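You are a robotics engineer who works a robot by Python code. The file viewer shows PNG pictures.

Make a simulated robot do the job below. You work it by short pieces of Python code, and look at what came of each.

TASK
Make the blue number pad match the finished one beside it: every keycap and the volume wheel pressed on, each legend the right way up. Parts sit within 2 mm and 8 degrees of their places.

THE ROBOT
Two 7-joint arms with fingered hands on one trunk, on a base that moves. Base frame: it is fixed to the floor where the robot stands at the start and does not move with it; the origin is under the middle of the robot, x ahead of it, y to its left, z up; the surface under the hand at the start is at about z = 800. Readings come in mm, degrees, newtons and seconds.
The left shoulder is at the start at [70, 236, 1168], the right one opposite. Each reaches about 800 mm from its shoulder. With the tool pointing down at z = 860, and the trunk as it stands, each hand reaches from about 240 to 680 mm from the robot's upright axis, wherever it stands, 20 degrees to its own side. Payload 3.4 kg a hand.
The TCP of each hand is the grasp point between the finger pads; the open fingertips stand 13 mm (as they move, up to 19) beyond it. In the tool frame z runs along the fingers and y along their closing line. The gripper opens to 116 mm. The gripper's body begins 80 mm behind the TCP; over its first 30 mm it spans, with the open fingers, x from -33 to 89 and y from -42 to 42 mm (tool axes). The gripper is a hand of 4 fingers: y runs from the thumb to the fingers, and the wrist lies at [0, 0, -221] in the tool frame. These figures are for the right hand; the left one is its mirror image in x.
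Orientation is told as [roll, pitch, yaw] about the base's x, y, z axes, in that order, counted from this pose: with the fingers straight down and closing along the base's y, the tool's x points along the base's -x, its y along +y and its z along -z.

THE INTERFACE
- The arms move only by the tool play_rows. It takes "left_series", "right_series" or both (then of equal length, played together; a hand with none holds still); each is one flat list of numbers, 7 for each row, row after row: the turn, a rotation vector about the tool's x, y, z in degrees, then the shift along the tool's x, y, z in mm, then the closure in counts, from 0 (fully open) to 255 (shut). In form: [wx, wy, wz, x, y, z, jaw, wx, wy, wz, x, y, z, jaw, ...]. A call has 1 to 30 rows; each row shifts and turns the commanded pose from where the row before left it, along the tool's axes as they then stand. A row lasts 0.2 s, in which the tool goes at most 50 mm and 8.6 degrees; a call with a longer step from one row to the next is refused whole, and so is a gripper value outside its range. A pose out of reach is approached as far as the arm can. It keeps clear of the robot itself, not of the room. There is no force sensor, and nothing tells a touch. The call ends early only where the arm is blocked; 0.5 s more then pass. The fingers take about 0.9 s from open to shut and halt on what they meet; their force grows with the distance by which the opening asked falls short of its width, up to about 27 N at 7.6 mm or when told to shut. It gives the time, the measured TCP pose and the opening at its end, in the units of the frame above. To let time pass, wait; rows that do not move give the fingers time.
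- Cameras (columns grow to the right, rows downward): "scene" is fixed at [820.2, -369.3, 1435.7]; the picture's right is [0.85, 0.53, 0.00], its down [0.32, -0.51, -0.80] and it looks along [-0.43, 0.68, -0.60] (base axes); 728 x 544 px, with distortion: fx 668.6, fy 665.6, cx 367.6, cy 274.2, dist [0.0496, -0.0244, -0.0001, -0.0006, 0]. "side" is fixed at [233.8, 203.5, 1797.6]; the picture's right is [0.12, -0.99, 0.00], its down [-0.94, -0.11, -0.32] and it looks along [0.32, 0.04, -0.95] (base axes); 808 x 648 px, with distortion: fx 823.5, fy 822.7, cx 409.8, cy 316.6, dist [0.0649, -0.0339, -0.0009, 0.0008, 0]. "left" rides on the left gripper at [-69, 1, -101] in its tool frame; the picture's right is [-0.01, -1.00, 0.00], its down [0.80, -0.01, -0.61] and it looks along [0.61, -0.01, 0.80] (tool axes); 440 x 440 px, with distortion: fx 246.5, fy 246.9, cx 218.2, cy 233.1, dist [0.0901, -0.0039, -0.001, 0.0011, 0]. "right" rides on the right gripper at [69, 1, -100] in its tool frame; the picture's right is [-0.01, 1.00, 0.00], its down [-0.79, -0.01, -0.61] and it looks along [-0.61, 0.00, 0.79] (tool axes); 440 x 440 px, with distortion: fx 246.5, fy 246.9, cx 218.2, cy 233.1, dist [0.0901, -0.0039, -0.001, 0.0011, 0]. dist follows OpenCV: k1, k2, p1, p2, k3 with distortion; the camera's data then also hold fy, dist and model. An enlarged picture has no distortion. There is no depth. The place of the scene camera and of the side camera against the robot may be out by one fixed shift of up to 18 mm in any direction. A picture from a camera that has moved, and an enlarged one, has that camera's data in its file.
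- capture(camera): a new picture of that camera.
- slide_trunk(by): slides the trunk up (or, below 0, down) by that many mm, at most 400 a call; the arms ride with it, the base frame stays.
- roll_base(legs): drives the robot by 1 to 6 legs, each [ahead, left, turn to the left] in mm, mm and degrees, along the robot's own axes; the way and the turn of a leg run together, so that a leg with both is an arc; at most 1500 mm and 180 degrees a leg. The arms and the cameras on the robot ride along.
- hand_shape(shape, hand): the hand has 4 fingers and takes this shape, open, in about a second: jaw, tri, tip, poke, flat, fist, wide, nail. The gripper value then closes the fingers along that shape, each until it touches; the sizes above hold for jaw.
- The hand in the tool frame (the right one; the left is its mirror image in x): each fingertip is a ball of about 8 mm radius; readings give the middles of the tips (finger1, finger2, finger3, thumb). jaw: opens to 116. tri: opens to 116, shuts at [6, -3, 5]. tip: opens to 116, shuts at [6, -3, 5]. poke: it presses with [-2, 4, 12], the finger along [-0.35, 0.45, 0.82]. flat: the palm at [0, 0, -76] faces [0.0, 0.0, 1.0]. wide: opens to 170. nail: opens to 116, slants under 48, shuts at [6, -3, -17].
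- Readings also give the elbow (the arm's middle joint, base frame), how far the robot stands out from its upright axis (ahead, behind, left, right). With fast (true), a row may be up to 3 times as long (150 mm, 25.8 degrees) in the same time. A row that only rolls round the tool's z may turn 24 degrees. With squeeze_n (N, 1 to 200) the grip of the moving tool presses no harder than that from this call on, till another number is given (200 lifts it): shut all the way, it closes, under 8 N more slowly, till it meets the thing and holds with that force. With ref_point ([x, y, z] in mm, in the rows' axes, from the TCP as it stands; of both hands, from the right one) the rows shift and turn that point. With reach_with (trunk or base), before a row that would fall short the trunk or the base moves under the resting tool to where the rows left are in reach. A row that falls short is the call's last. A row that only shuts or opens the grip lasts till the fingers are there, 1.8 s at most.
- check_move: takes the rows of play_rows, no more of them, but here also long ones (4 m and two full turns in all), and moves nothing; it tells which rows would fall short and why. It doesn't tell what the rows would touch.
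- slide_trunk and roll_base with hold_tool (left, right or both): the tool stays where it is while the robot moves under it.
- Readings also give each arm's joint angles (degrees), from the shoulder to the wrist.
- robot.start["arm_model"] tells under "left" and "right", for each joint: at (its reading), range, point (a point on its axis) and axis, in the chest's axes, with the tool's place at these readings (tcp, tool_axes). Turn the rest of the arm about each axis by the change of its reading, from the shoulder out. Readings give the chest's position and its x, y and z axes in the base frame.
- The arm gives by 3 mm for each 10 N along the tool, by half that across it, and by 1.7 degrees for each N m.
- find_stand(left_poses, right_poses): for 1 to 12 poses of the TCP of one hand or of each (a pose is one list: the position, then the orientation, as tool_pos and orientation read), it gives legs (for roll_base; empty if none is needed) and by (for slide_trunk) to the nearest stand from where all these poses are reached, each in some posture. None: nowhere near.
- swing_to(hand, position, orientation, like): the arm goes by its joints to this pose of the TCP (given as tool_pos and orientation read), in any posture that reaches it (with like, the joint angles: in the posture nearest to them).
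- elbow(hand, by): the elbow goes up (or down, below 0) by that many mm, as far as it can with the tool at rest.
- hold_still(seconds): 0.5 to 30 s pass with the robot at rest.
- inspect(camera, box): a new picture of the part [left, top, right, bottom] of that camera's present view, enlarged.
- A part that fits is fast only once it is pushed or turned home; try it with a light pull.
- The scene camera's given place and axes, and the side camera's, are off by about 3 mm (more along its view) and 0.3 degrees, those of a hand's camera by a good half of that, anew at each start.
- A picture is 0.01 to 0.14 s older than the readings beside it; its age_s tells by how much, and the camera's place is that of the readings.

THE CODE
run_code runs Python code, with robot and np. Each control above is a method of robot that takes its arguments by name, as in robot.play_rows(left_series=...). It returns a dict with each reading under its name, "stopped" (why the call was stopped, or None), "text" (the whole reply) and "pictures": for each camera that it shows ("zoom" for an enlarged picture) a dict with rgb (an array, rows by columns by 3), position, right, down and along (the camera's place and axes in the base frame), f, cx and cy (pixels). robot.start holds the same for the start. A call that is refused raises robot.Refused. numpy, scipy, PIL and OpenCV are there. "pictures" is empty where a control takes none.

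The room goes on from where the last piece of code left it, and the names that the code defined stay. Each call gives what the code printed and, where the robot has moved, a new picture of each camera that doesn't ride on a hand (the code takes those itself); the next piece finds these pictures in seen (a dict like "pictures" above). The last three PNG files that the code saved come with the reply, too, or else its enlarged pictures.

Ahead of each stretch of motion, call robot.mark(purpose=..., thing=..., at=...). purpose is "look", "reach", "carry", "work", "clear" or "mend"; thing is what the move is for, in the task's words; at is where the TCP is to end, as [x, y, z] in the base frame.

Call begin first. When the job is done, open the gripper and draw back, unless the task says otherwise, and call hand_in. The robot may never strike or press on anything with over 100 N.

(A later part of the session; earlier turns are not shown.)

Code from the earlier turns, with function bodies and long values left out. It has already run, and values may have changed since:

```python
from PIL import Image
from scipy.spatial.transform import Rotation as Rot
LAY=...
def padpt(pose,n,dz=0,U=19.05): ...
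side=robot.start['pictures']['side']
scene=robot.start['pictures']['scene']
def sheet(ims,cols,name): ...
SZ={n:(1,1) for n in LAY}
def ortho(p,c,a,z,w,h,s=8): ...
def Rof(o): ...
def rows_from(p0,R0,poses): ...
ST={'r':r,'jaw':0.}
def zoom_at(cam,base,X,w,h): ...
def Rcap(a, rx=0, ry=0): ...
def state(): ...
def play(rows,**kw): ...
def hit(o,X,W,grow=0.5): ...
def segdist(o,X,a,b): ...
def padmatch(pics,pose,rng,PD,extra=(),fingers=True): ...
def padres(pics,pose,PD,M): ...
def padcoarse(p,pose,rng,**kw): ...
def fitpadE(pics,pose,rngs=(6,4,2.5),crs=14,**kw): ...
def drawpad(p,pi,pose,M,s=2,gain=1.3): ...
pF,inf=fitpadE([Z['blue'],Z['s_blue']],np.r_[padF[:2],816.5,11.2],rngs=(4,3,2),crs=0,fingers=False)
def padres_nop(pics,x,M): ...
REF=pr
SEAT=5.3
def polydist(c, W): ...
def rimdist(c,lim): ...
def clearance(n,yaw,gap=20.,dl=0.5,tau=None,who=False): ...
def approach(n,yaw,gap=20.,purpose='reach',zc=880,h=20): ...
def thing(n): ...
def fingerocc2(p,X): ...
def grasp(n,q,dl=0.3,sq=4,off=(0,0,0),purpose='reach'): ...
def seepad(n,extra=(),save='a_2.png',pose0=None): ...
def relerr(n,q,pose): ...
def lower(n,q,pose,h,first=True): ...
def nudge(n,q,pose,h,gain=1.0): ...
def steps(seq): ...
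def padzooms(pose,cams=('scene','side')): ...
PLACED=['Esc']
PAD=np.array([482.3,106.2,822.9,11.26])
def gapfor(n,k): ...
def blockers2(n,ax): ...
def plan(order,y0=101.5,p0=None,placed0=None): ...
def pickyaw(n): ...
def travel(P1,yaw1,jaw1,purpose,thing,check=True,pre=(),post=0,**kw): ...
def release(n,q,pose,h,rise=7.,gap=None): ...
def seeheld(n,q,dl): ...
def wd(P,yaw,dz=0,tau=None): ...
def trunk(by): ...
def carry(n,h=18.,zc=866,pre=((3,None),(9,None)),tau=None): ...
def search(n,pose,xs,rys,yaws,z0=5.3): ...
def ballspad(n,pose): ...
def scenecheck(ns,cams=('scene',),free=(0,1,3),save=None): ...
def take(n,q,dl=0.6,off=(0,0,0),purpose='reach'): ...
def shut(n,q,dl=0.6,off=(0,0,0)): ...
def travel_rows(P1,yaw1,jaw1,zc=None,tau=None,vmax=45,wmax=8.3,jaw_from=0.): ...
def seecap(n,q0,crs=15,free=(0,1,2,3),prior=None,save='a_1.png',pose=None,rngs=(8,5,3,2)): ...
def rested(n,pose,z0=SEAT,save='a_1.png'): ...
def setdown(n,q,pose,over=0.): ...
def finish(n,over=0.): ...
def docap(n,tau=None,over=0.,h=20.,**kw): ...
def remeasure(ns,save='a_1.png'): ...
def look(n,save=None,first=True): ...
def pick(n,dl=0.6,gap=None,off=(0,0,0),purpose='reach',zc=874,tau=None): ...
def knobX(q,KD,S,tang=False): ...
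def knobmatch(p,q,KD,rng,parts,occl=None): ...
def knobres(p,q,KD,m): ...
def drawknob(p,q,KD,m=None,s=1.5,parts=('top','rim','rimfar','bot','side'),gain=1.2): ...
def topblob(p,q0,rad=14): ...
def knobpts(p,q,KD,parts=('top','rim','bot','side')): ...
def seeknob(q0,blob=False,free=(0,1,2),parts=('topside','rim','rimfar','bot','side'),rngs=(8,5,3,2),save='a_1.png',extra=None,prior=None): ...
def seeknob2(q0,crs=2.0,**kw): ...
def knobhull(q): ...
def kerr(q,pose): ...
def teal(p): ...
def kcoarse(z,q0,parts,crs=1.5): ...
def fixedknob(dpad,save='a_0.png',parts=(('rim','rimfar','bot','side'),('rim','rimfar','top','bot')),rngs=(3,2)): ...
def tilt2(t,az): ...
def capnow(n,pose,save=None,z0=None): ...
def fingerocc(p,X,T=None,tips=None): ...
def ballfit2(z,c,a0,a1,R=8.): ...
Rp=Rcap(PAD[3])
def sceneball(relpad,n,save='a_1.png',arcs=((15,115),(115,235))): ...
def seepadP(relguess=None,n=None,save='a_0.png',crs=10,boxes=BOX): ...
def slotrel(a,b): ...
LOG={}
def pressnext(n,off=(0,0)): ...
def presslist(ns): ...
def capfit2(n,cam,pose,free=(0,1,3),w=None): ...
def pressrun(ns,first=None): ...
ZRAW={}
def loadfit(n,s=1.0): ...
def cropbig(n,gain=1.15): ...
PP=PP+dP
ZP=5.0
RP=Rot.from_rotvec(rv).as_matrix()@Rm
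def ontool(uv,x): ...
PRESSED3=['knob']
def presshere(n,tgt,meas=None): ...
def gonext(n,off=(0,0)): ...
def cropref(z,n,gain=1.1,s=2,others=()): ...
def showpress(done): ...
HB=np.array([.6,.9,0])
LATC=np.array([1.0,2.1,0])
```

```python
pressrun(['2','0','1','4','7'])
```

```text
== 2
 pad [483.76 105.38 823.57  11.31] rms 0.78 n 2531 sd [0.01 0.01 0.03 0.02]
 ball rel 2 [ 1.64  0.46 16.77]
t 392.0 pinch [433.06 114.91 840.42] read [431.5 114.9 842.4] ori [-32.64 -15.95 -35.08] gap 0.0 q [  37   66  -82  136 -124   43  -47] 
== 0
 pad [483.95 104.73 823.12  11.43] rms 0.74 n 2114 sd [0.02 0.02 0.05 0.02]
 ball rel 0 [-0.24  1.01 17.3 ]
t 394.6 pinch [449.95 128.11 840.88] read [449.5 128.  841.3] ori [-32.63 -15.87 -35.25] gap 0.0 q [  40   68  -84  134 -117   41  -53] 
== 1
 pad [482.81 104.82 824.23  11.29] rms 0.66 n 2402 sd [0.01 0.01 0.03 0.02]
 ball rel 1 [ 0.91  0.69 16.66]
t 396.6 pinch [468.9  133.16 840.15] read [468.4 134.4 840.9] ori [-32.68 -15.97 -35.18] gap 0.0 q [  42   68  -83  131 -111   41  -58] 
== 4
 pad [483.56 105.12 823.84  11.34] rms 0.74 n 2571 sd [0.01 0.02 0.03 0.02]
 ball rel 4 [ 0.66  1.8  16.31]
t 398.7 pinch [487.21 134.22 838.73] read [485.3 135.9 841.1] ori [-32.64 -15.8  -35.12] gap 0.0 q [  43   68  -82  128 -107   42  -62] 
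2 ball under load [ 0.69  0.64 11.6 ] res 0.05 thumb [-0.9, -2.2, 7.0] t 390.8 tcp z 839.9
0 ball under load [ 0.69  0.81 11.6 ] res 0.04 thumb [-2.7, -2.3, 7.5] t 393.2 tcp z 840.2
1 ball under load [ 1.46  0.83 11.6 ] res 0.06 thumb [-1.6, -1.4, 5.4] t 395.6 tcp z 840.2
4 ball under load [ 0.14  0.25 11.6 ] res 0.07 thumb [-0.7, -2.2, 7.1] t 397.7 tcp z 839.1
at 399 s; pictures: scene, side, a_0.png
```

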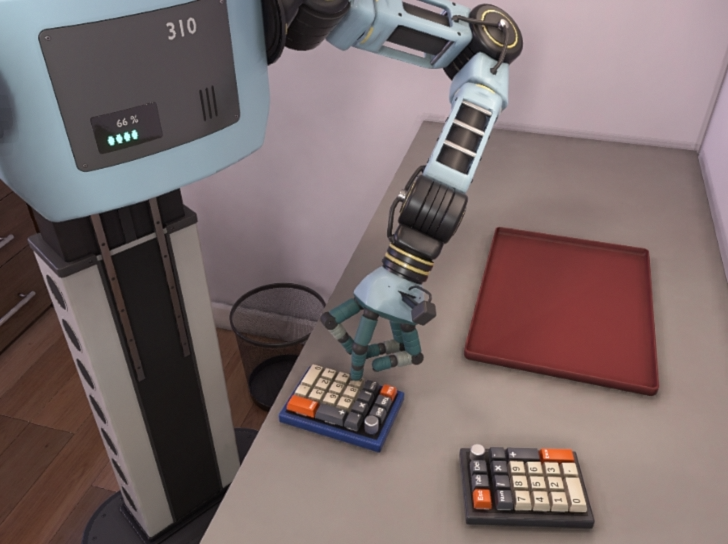

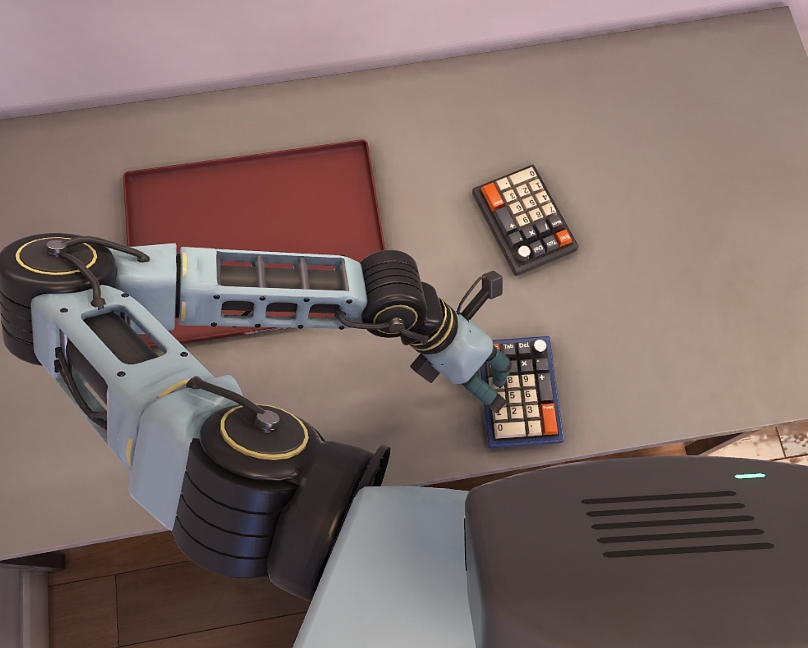

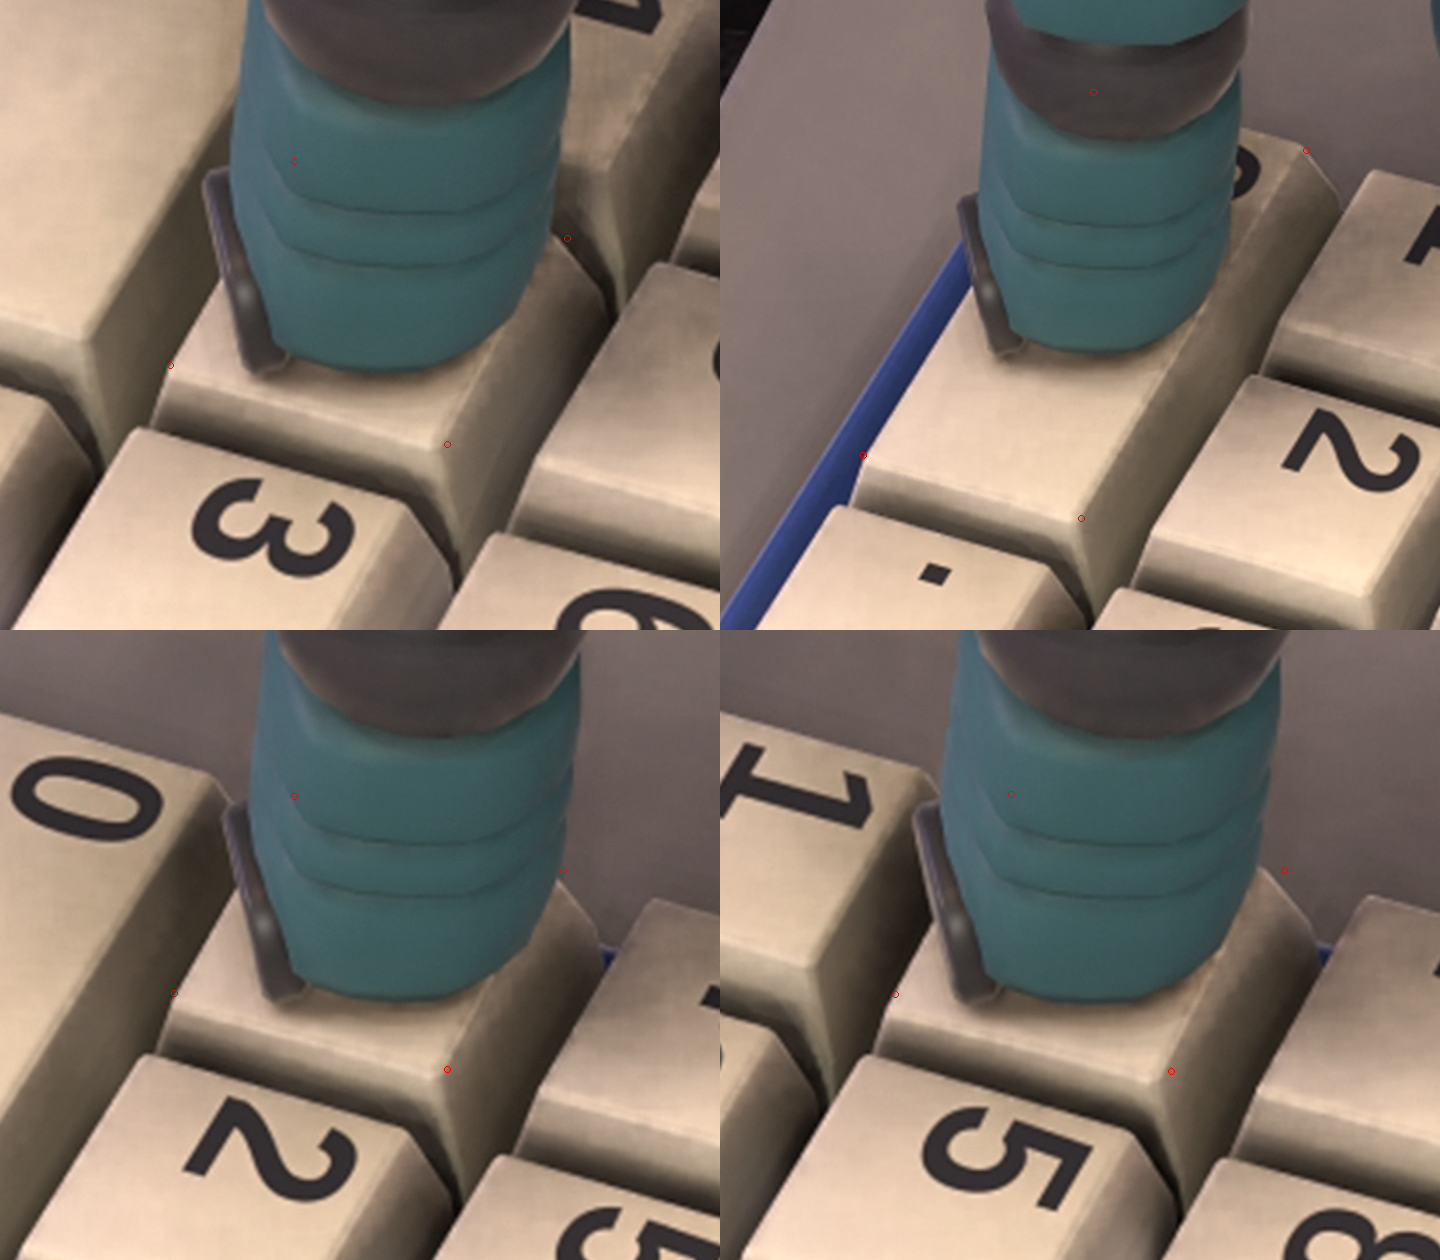

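```python
pressrun(['7','Num','Esc'])
print('== Esc');presshere('Esc',ST['tgt'])
L=Rp@LATC
robot.mark(purpose='clear',thing=thing('Esc'),at=[float(v) for v in padpt(PAD,'Esc',ZP+38)-RP@PP])
play(steps([(-L+[0,0,10],0,0),([0,0,14],0,0),([0,0,14],0,0)]))
showpress(['7','Num','Esc']);print(sorted(set(LAY)-set(PRESSED3)),len(set(PRESSED3)))
```

```text
== 7
 pad [484.38 104.4  822.77  11.39] rms 0.61 n 2430 sd [0.01 0.01 0.03 0.02]
 ball rel 7 [-0.85  0.09 15.95]
t 401.1 pinch [506.49 139.39 839.21] read [505.7 139.8 840.6] ori [-32.68 -15.89 -35.14] gap 0.0 q [  44   68  -80  125 -101   42  -67] 
== Num
 pad [483.02 104.64 822.8   11.34] rms 0.60 n 2126 sd [0.02 0.02 0.04 0.02]
 ball rel Num [ 1.26  0.88 16.41]
t 403.1 pinch [529.19 142.85 841.22] read [527.9 143.4 841.8] ori [-32.74 -15.81 -35.17] gap 0.0 q [ 45  67 -79 121 -96  44 -72] 
7 ball under load [ 0.81 -0.43 11.6 ] res 0.05 thumb [-0.9, -3.7, 7.2] t 399.9 tcp z 839.6
Num ball under load [ 1.82  0.17 11.6 ] res 0.07 thumb [-1.2, -2.2, 6.6] t 402.1 tcp z 839.9
== Esc
 pad [483.11 104.57 823.92  11.27] rms 0.46 n 1601 sd [0.03 0.02 0.04 0.02]
 ball rel Esc [ 1.24 -0.04 17.31]
t 405.5 pinch [527.63 144.48 865.27] read [527.6 144.5 866.5] ori [-32.64 -15.89 -35.17] gap 0.0 q [ 46  69 -77 124 -95  46 -70] 
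7 ball under load [ 0.81 -0.43 11.6 ] res 0.05 thumb [-0.9, -3.7, 7.2] t 399.9 tcp z 839.6
Num ball under load [ 1.82  0.17 11.6 ] res 0.07 thumb [-1.2, -2.2, 6.6] t 402.1 tcp z 839.9
Esc ball under load [ 0.98 -0.78 11.6 ] res 0.16 thumb [-1.0, -2.9, 7.3] t 404.3 tcp z 839.9
[] 21
at 406 s; pictures: scene, side, a_0.png
```

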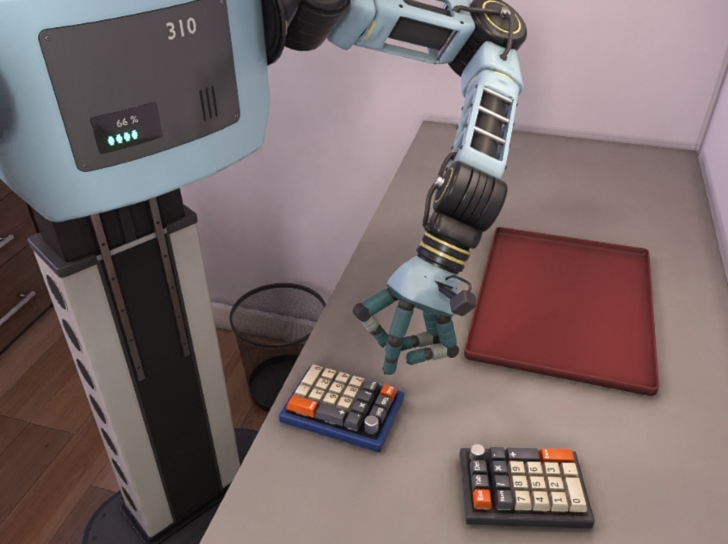

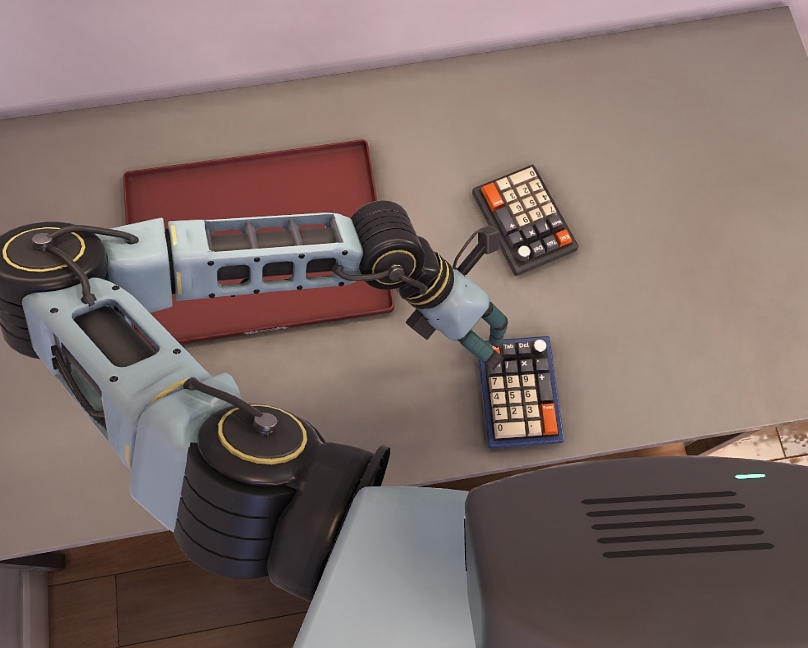

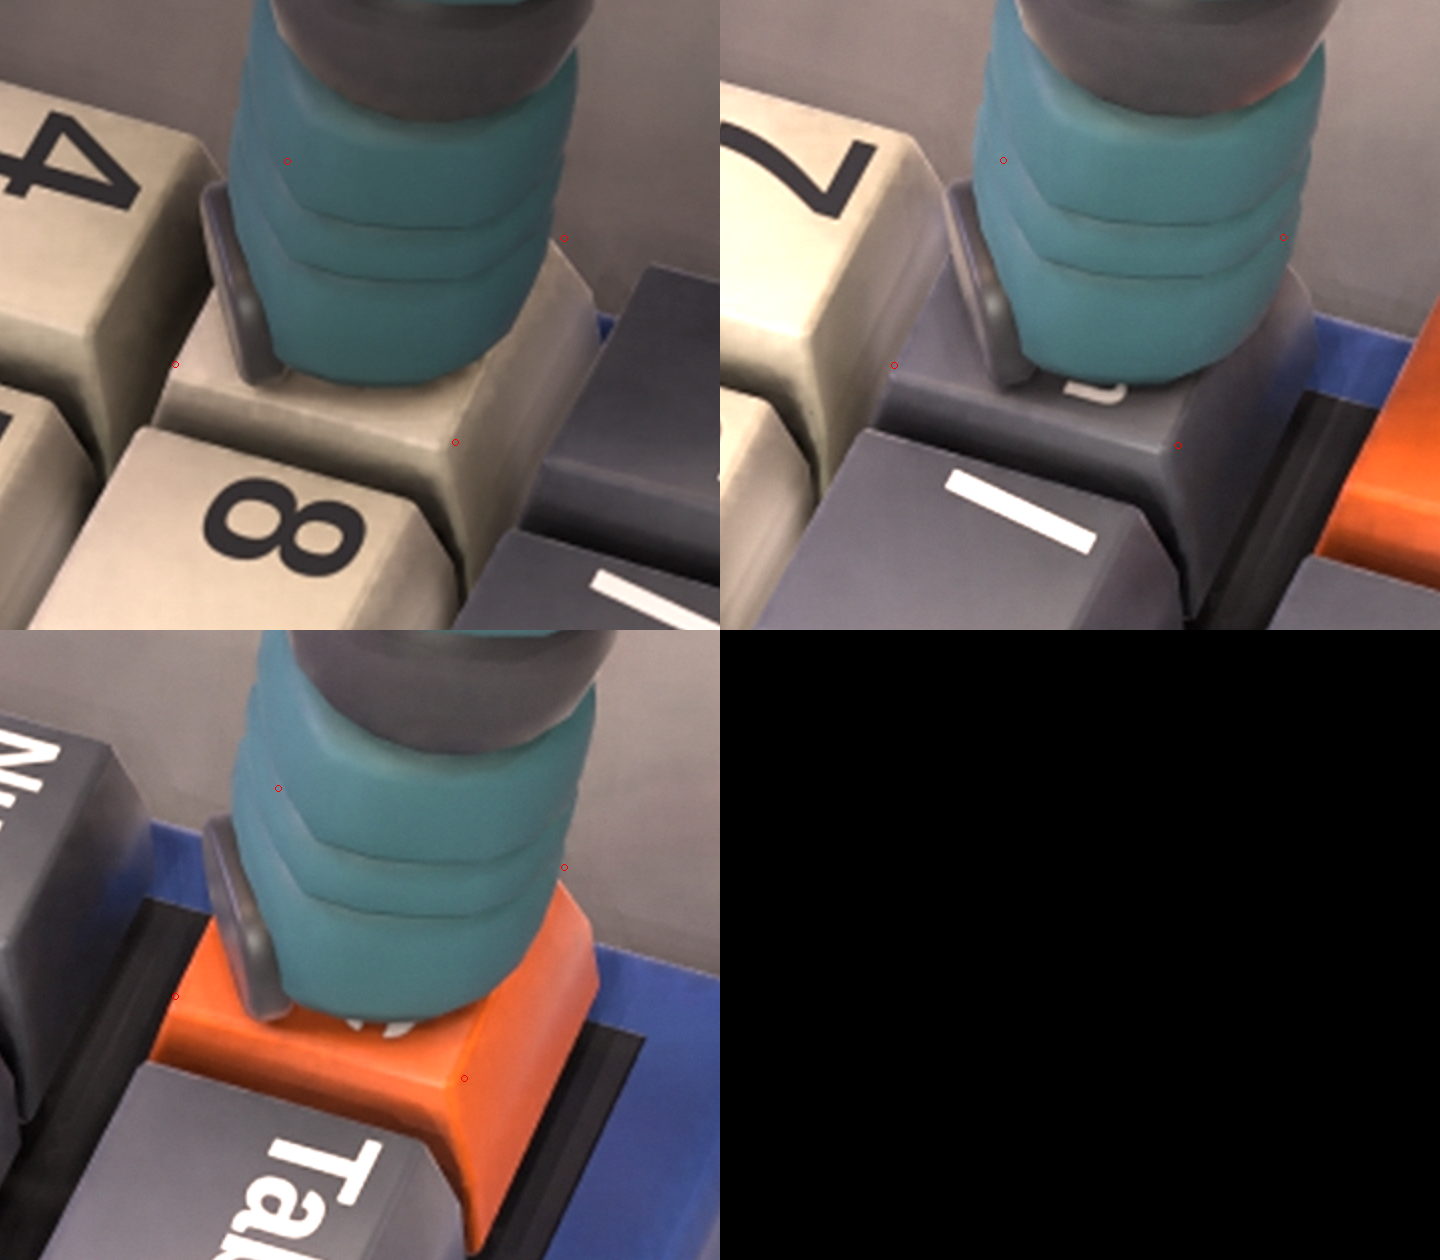

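```python
RES={}
import io,contextlib
for n in [m for m in PLACED if m!='knob']:
    with contextlib.redirect_stdout(io.StringIO()): im,q_,inf=capfit2(n,'scene',pF,free=(0,1,3,4,5))
    d,db,ey=relerr(n,q_,pF);RES[n]=np.r_[d[:2],ey,q_[4:]];print('%-6s'%n,(d[:2]-[.4,.15]).round(2),'yaw %.1f'%ey,'tilt',q_[4:].round(1),'rms %.2f'%inf['rms'],inf['n'])
X=fixedknob([0,0,10.4],save='a_1.png')
print(np.mean(list(RES.values()),0).round(2))
za=zoom_at('scene',scene,padpt(pF,(1.5,2.5),0),140,105);zb=zoom_at('scene',scene,padpt(REF,(1.5,2.5),0),150,112)
sheet([Image.fromarray(za['rgb']),Image.fromarray(zb['rgb'])],2,'a_0.png')
```

```text
Esc    [-0.23 -0.1 ] yaw -0.4 tilt [-0.7 -0.5] rms 0.41 125
2      [0.05 0.16] yaw -0.5 tilt [-0.2  0.2] rms 0.51 96
1      [0.06 0.1 ] yaw -0.2 tilt [-0.3  0. ] rms 0.46 95
8      [-0.09  0.11] yaw 0.4 tilt [-0.2  0.2] rms 0.52 96
x      [-0.18  0.14] yaw -0.2 tilt [-0.3 -0. ] rms 0.56 125
7      [-0.08  0.03] yaw -0.1 tilt [-0.4  0.1] rms 0.46 95
5      [-0.03  0.14] yaw -0.6 tilt [-0.3  0.2] rms 0.48 96
-      [-0.22  0.24] yaw -1.2 tilt [-0.6 -0.1] rms 0.50 158
+      [-0.16  0.22] yaw -0.6 tilt [-0.2 -0.4] rms 0.34 225
6      [-0.04  0.19] yaw 1.0 tilt [-0.4  0.2] rms 0.47 96
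Del    [-0.28  0.11] yaw 0.0 tilt [-0.6 -0.3] rms 0.60 98
Enter  [-0.01  0.34] yaw -0.9 tilt [-0.6 -0.3] rms 0.47 225
0      [0.08 0.09] yaw -0.6 tilt [-0.2 -0.2] rms 0.24 159
Num    [-0.14 -0.06] yaw 0.3 tilt [-1.4 -0.1] rms 0.47 125
.      [0.08 0.22] yaw 0.0 tilt [-0.3  0.1] rms 0.48 95
Tab    [-0.24  0.06] yaw -0.6 tilt [-0.2 -0.1] rms 0.48 122
4      [-0.01  0.05] yaw -0.1 tilt [-0.5  0. ] rms 0.40 95
/      [-0.13  0.09] yaw -0.4 tilt [-0.2  0.2] rms 0.57 126
3      [0.01 0.22] yaw 0.4 tilt [-0.2  0.1] rms 0.54 96
9      [-0.11  0.15] yaw -0.7 tilt [-0.3  0.1] rms 0.48 96
 fixed [ 0.02 -0.03 10.45] [0.23, 0.23] [131, 175] [array([ 0.2 ,  0.09, 10.4 ]), array([-0.19, -0.13, 10.4 ])]
[ 0.32  0.27 -0.25 -0.41 -0.04]
at 406 s; pictures: a_1.png, a_0.png
```

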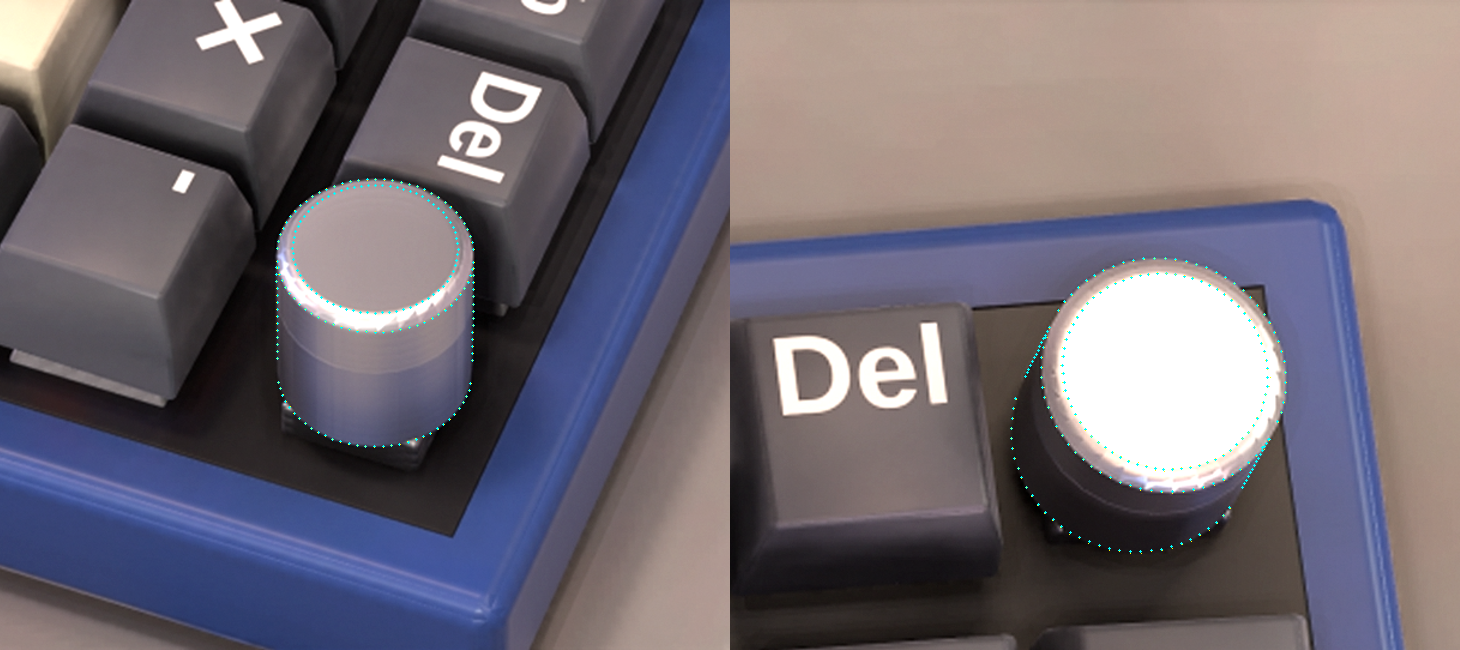

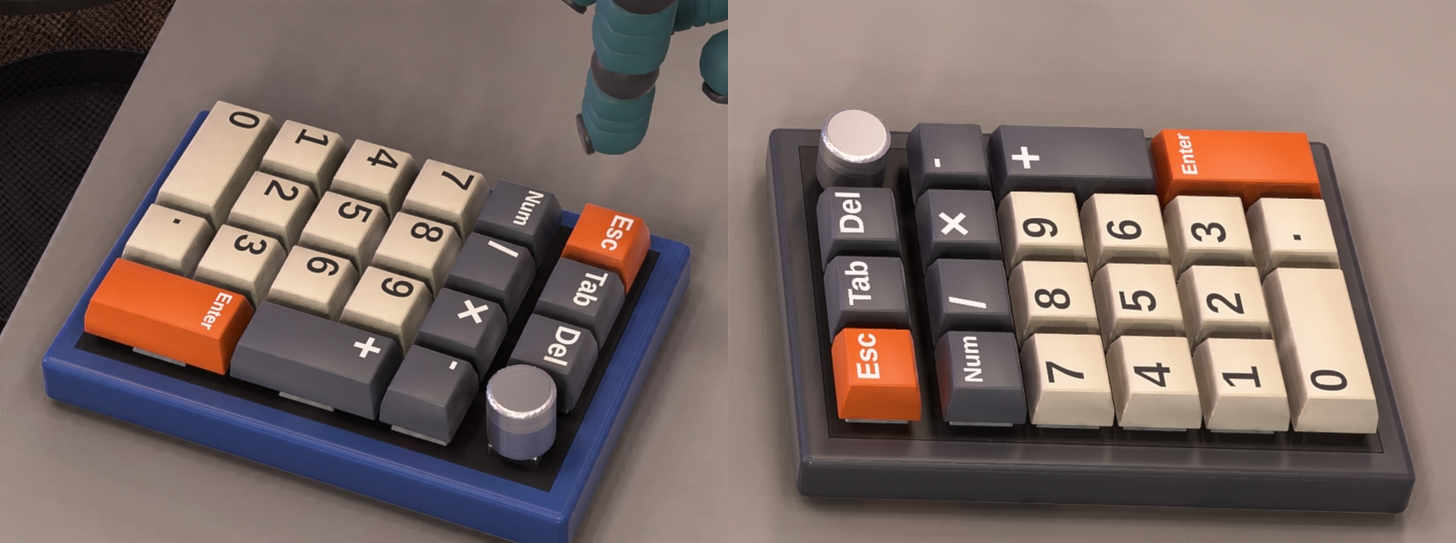

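```python
p,Rm=state();R1=Rof([0,0,-15.]);rv=Rot.from_matrix(R1@Rm.T).as_rotvec();print(np.degrees(np.linalg.norm(rv)))
P1=np.array([530.,270.,975.]);poses=[]
for t in (.07,.22,.40,.58,.76,.92,1.):
    pos=p+(P1-p)*np.array([t**1.5,t**1.5,t**.85]);poses.append((pos,Rot.from_rotvec(rv*t).as_matrix()@Rm,0))
rows=rows_from(p,Rm,poses);c=robot.check_move(left_series=rows)['text'];print(c);assert c.startswith('every')
robot.mark(purpose='clear',thing='blue number pad',at=[float(v) for v in P1])
play(rows)
r=robot.hand_shape(shape='jaw',hand='left');print(r['left_tool_pos'],r['left_finger_gap'],r['stopped'])
ims=[]
for ps in (pF,REF):
    c=padpt(ps,(1.5,2.5),SEAT);z=zoom_at('side',side,c,170,136);ims.append(Image.fromarray(ortho(z,c+Rcap(ps[3])@[1.9,0,0],ps[3],c[2],96,138,s=7)))
sheet(ims,2,'a_0.png')
```

```text
43.436057592711585
every row is in reach
left fingertips at the last pose, as now bent (base frame): [[552.0, 277.0, 997.0], [515.0, 287.0, 997.0], [509.0, 264.0, 997.0], [532.0, 271.0, 970.0]]
t 407.4 pinch [530.99 271.73 967.41] read [530.2 269.9 968.4] ori [ -0.07  -0.09 -15.35] gap 0.0 q [ 63  76 -68 140 -97  92 -28] 
[530.3, 269.8, 975.6] 113.9 None
at 408 s; pictures: scene, side, a_0.png
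```

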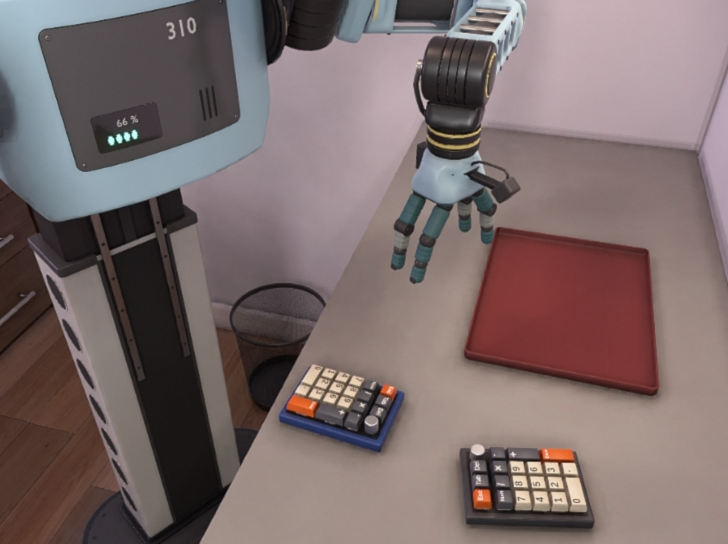

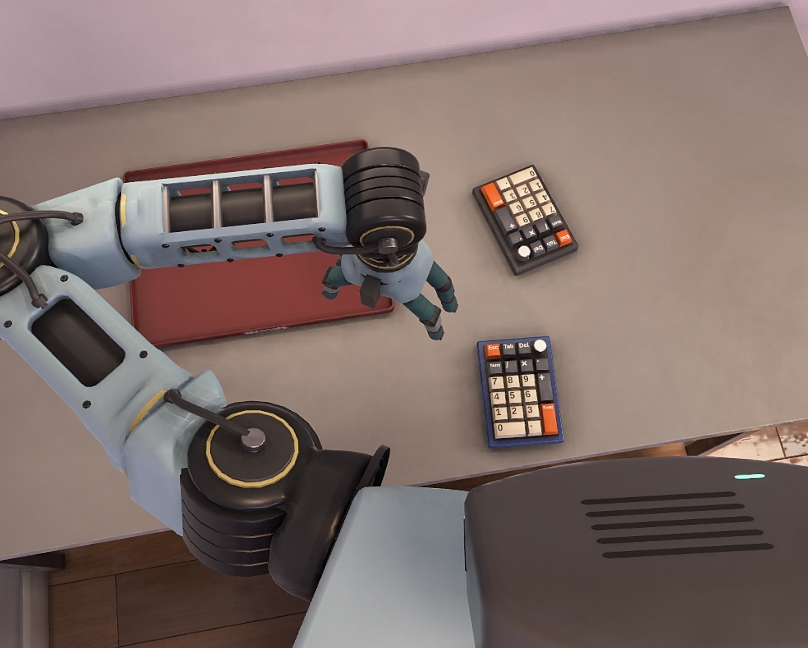

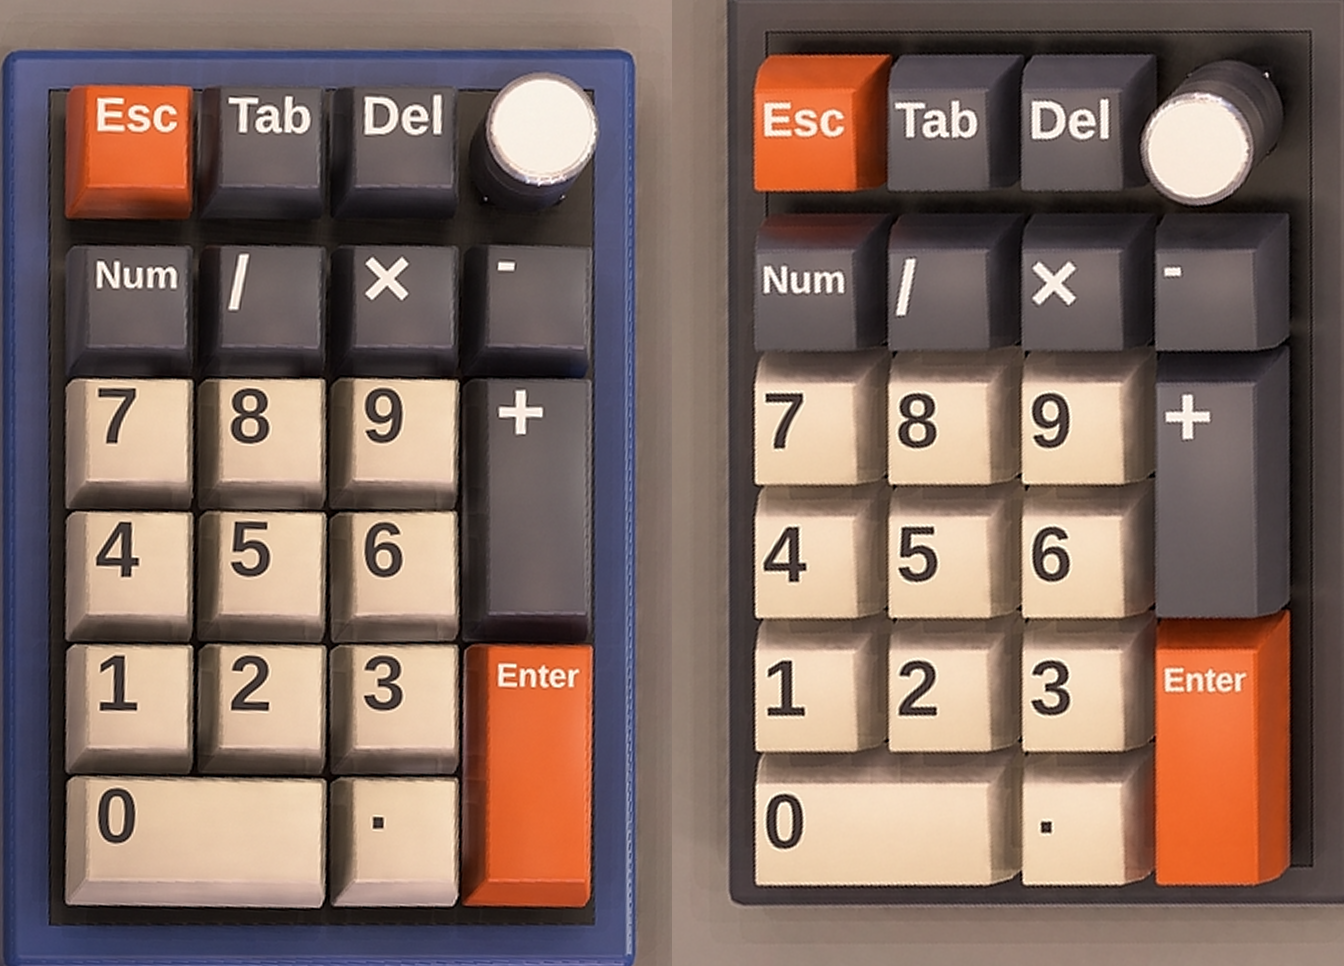

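Request:
hand_in()

```text
Handed in.
```

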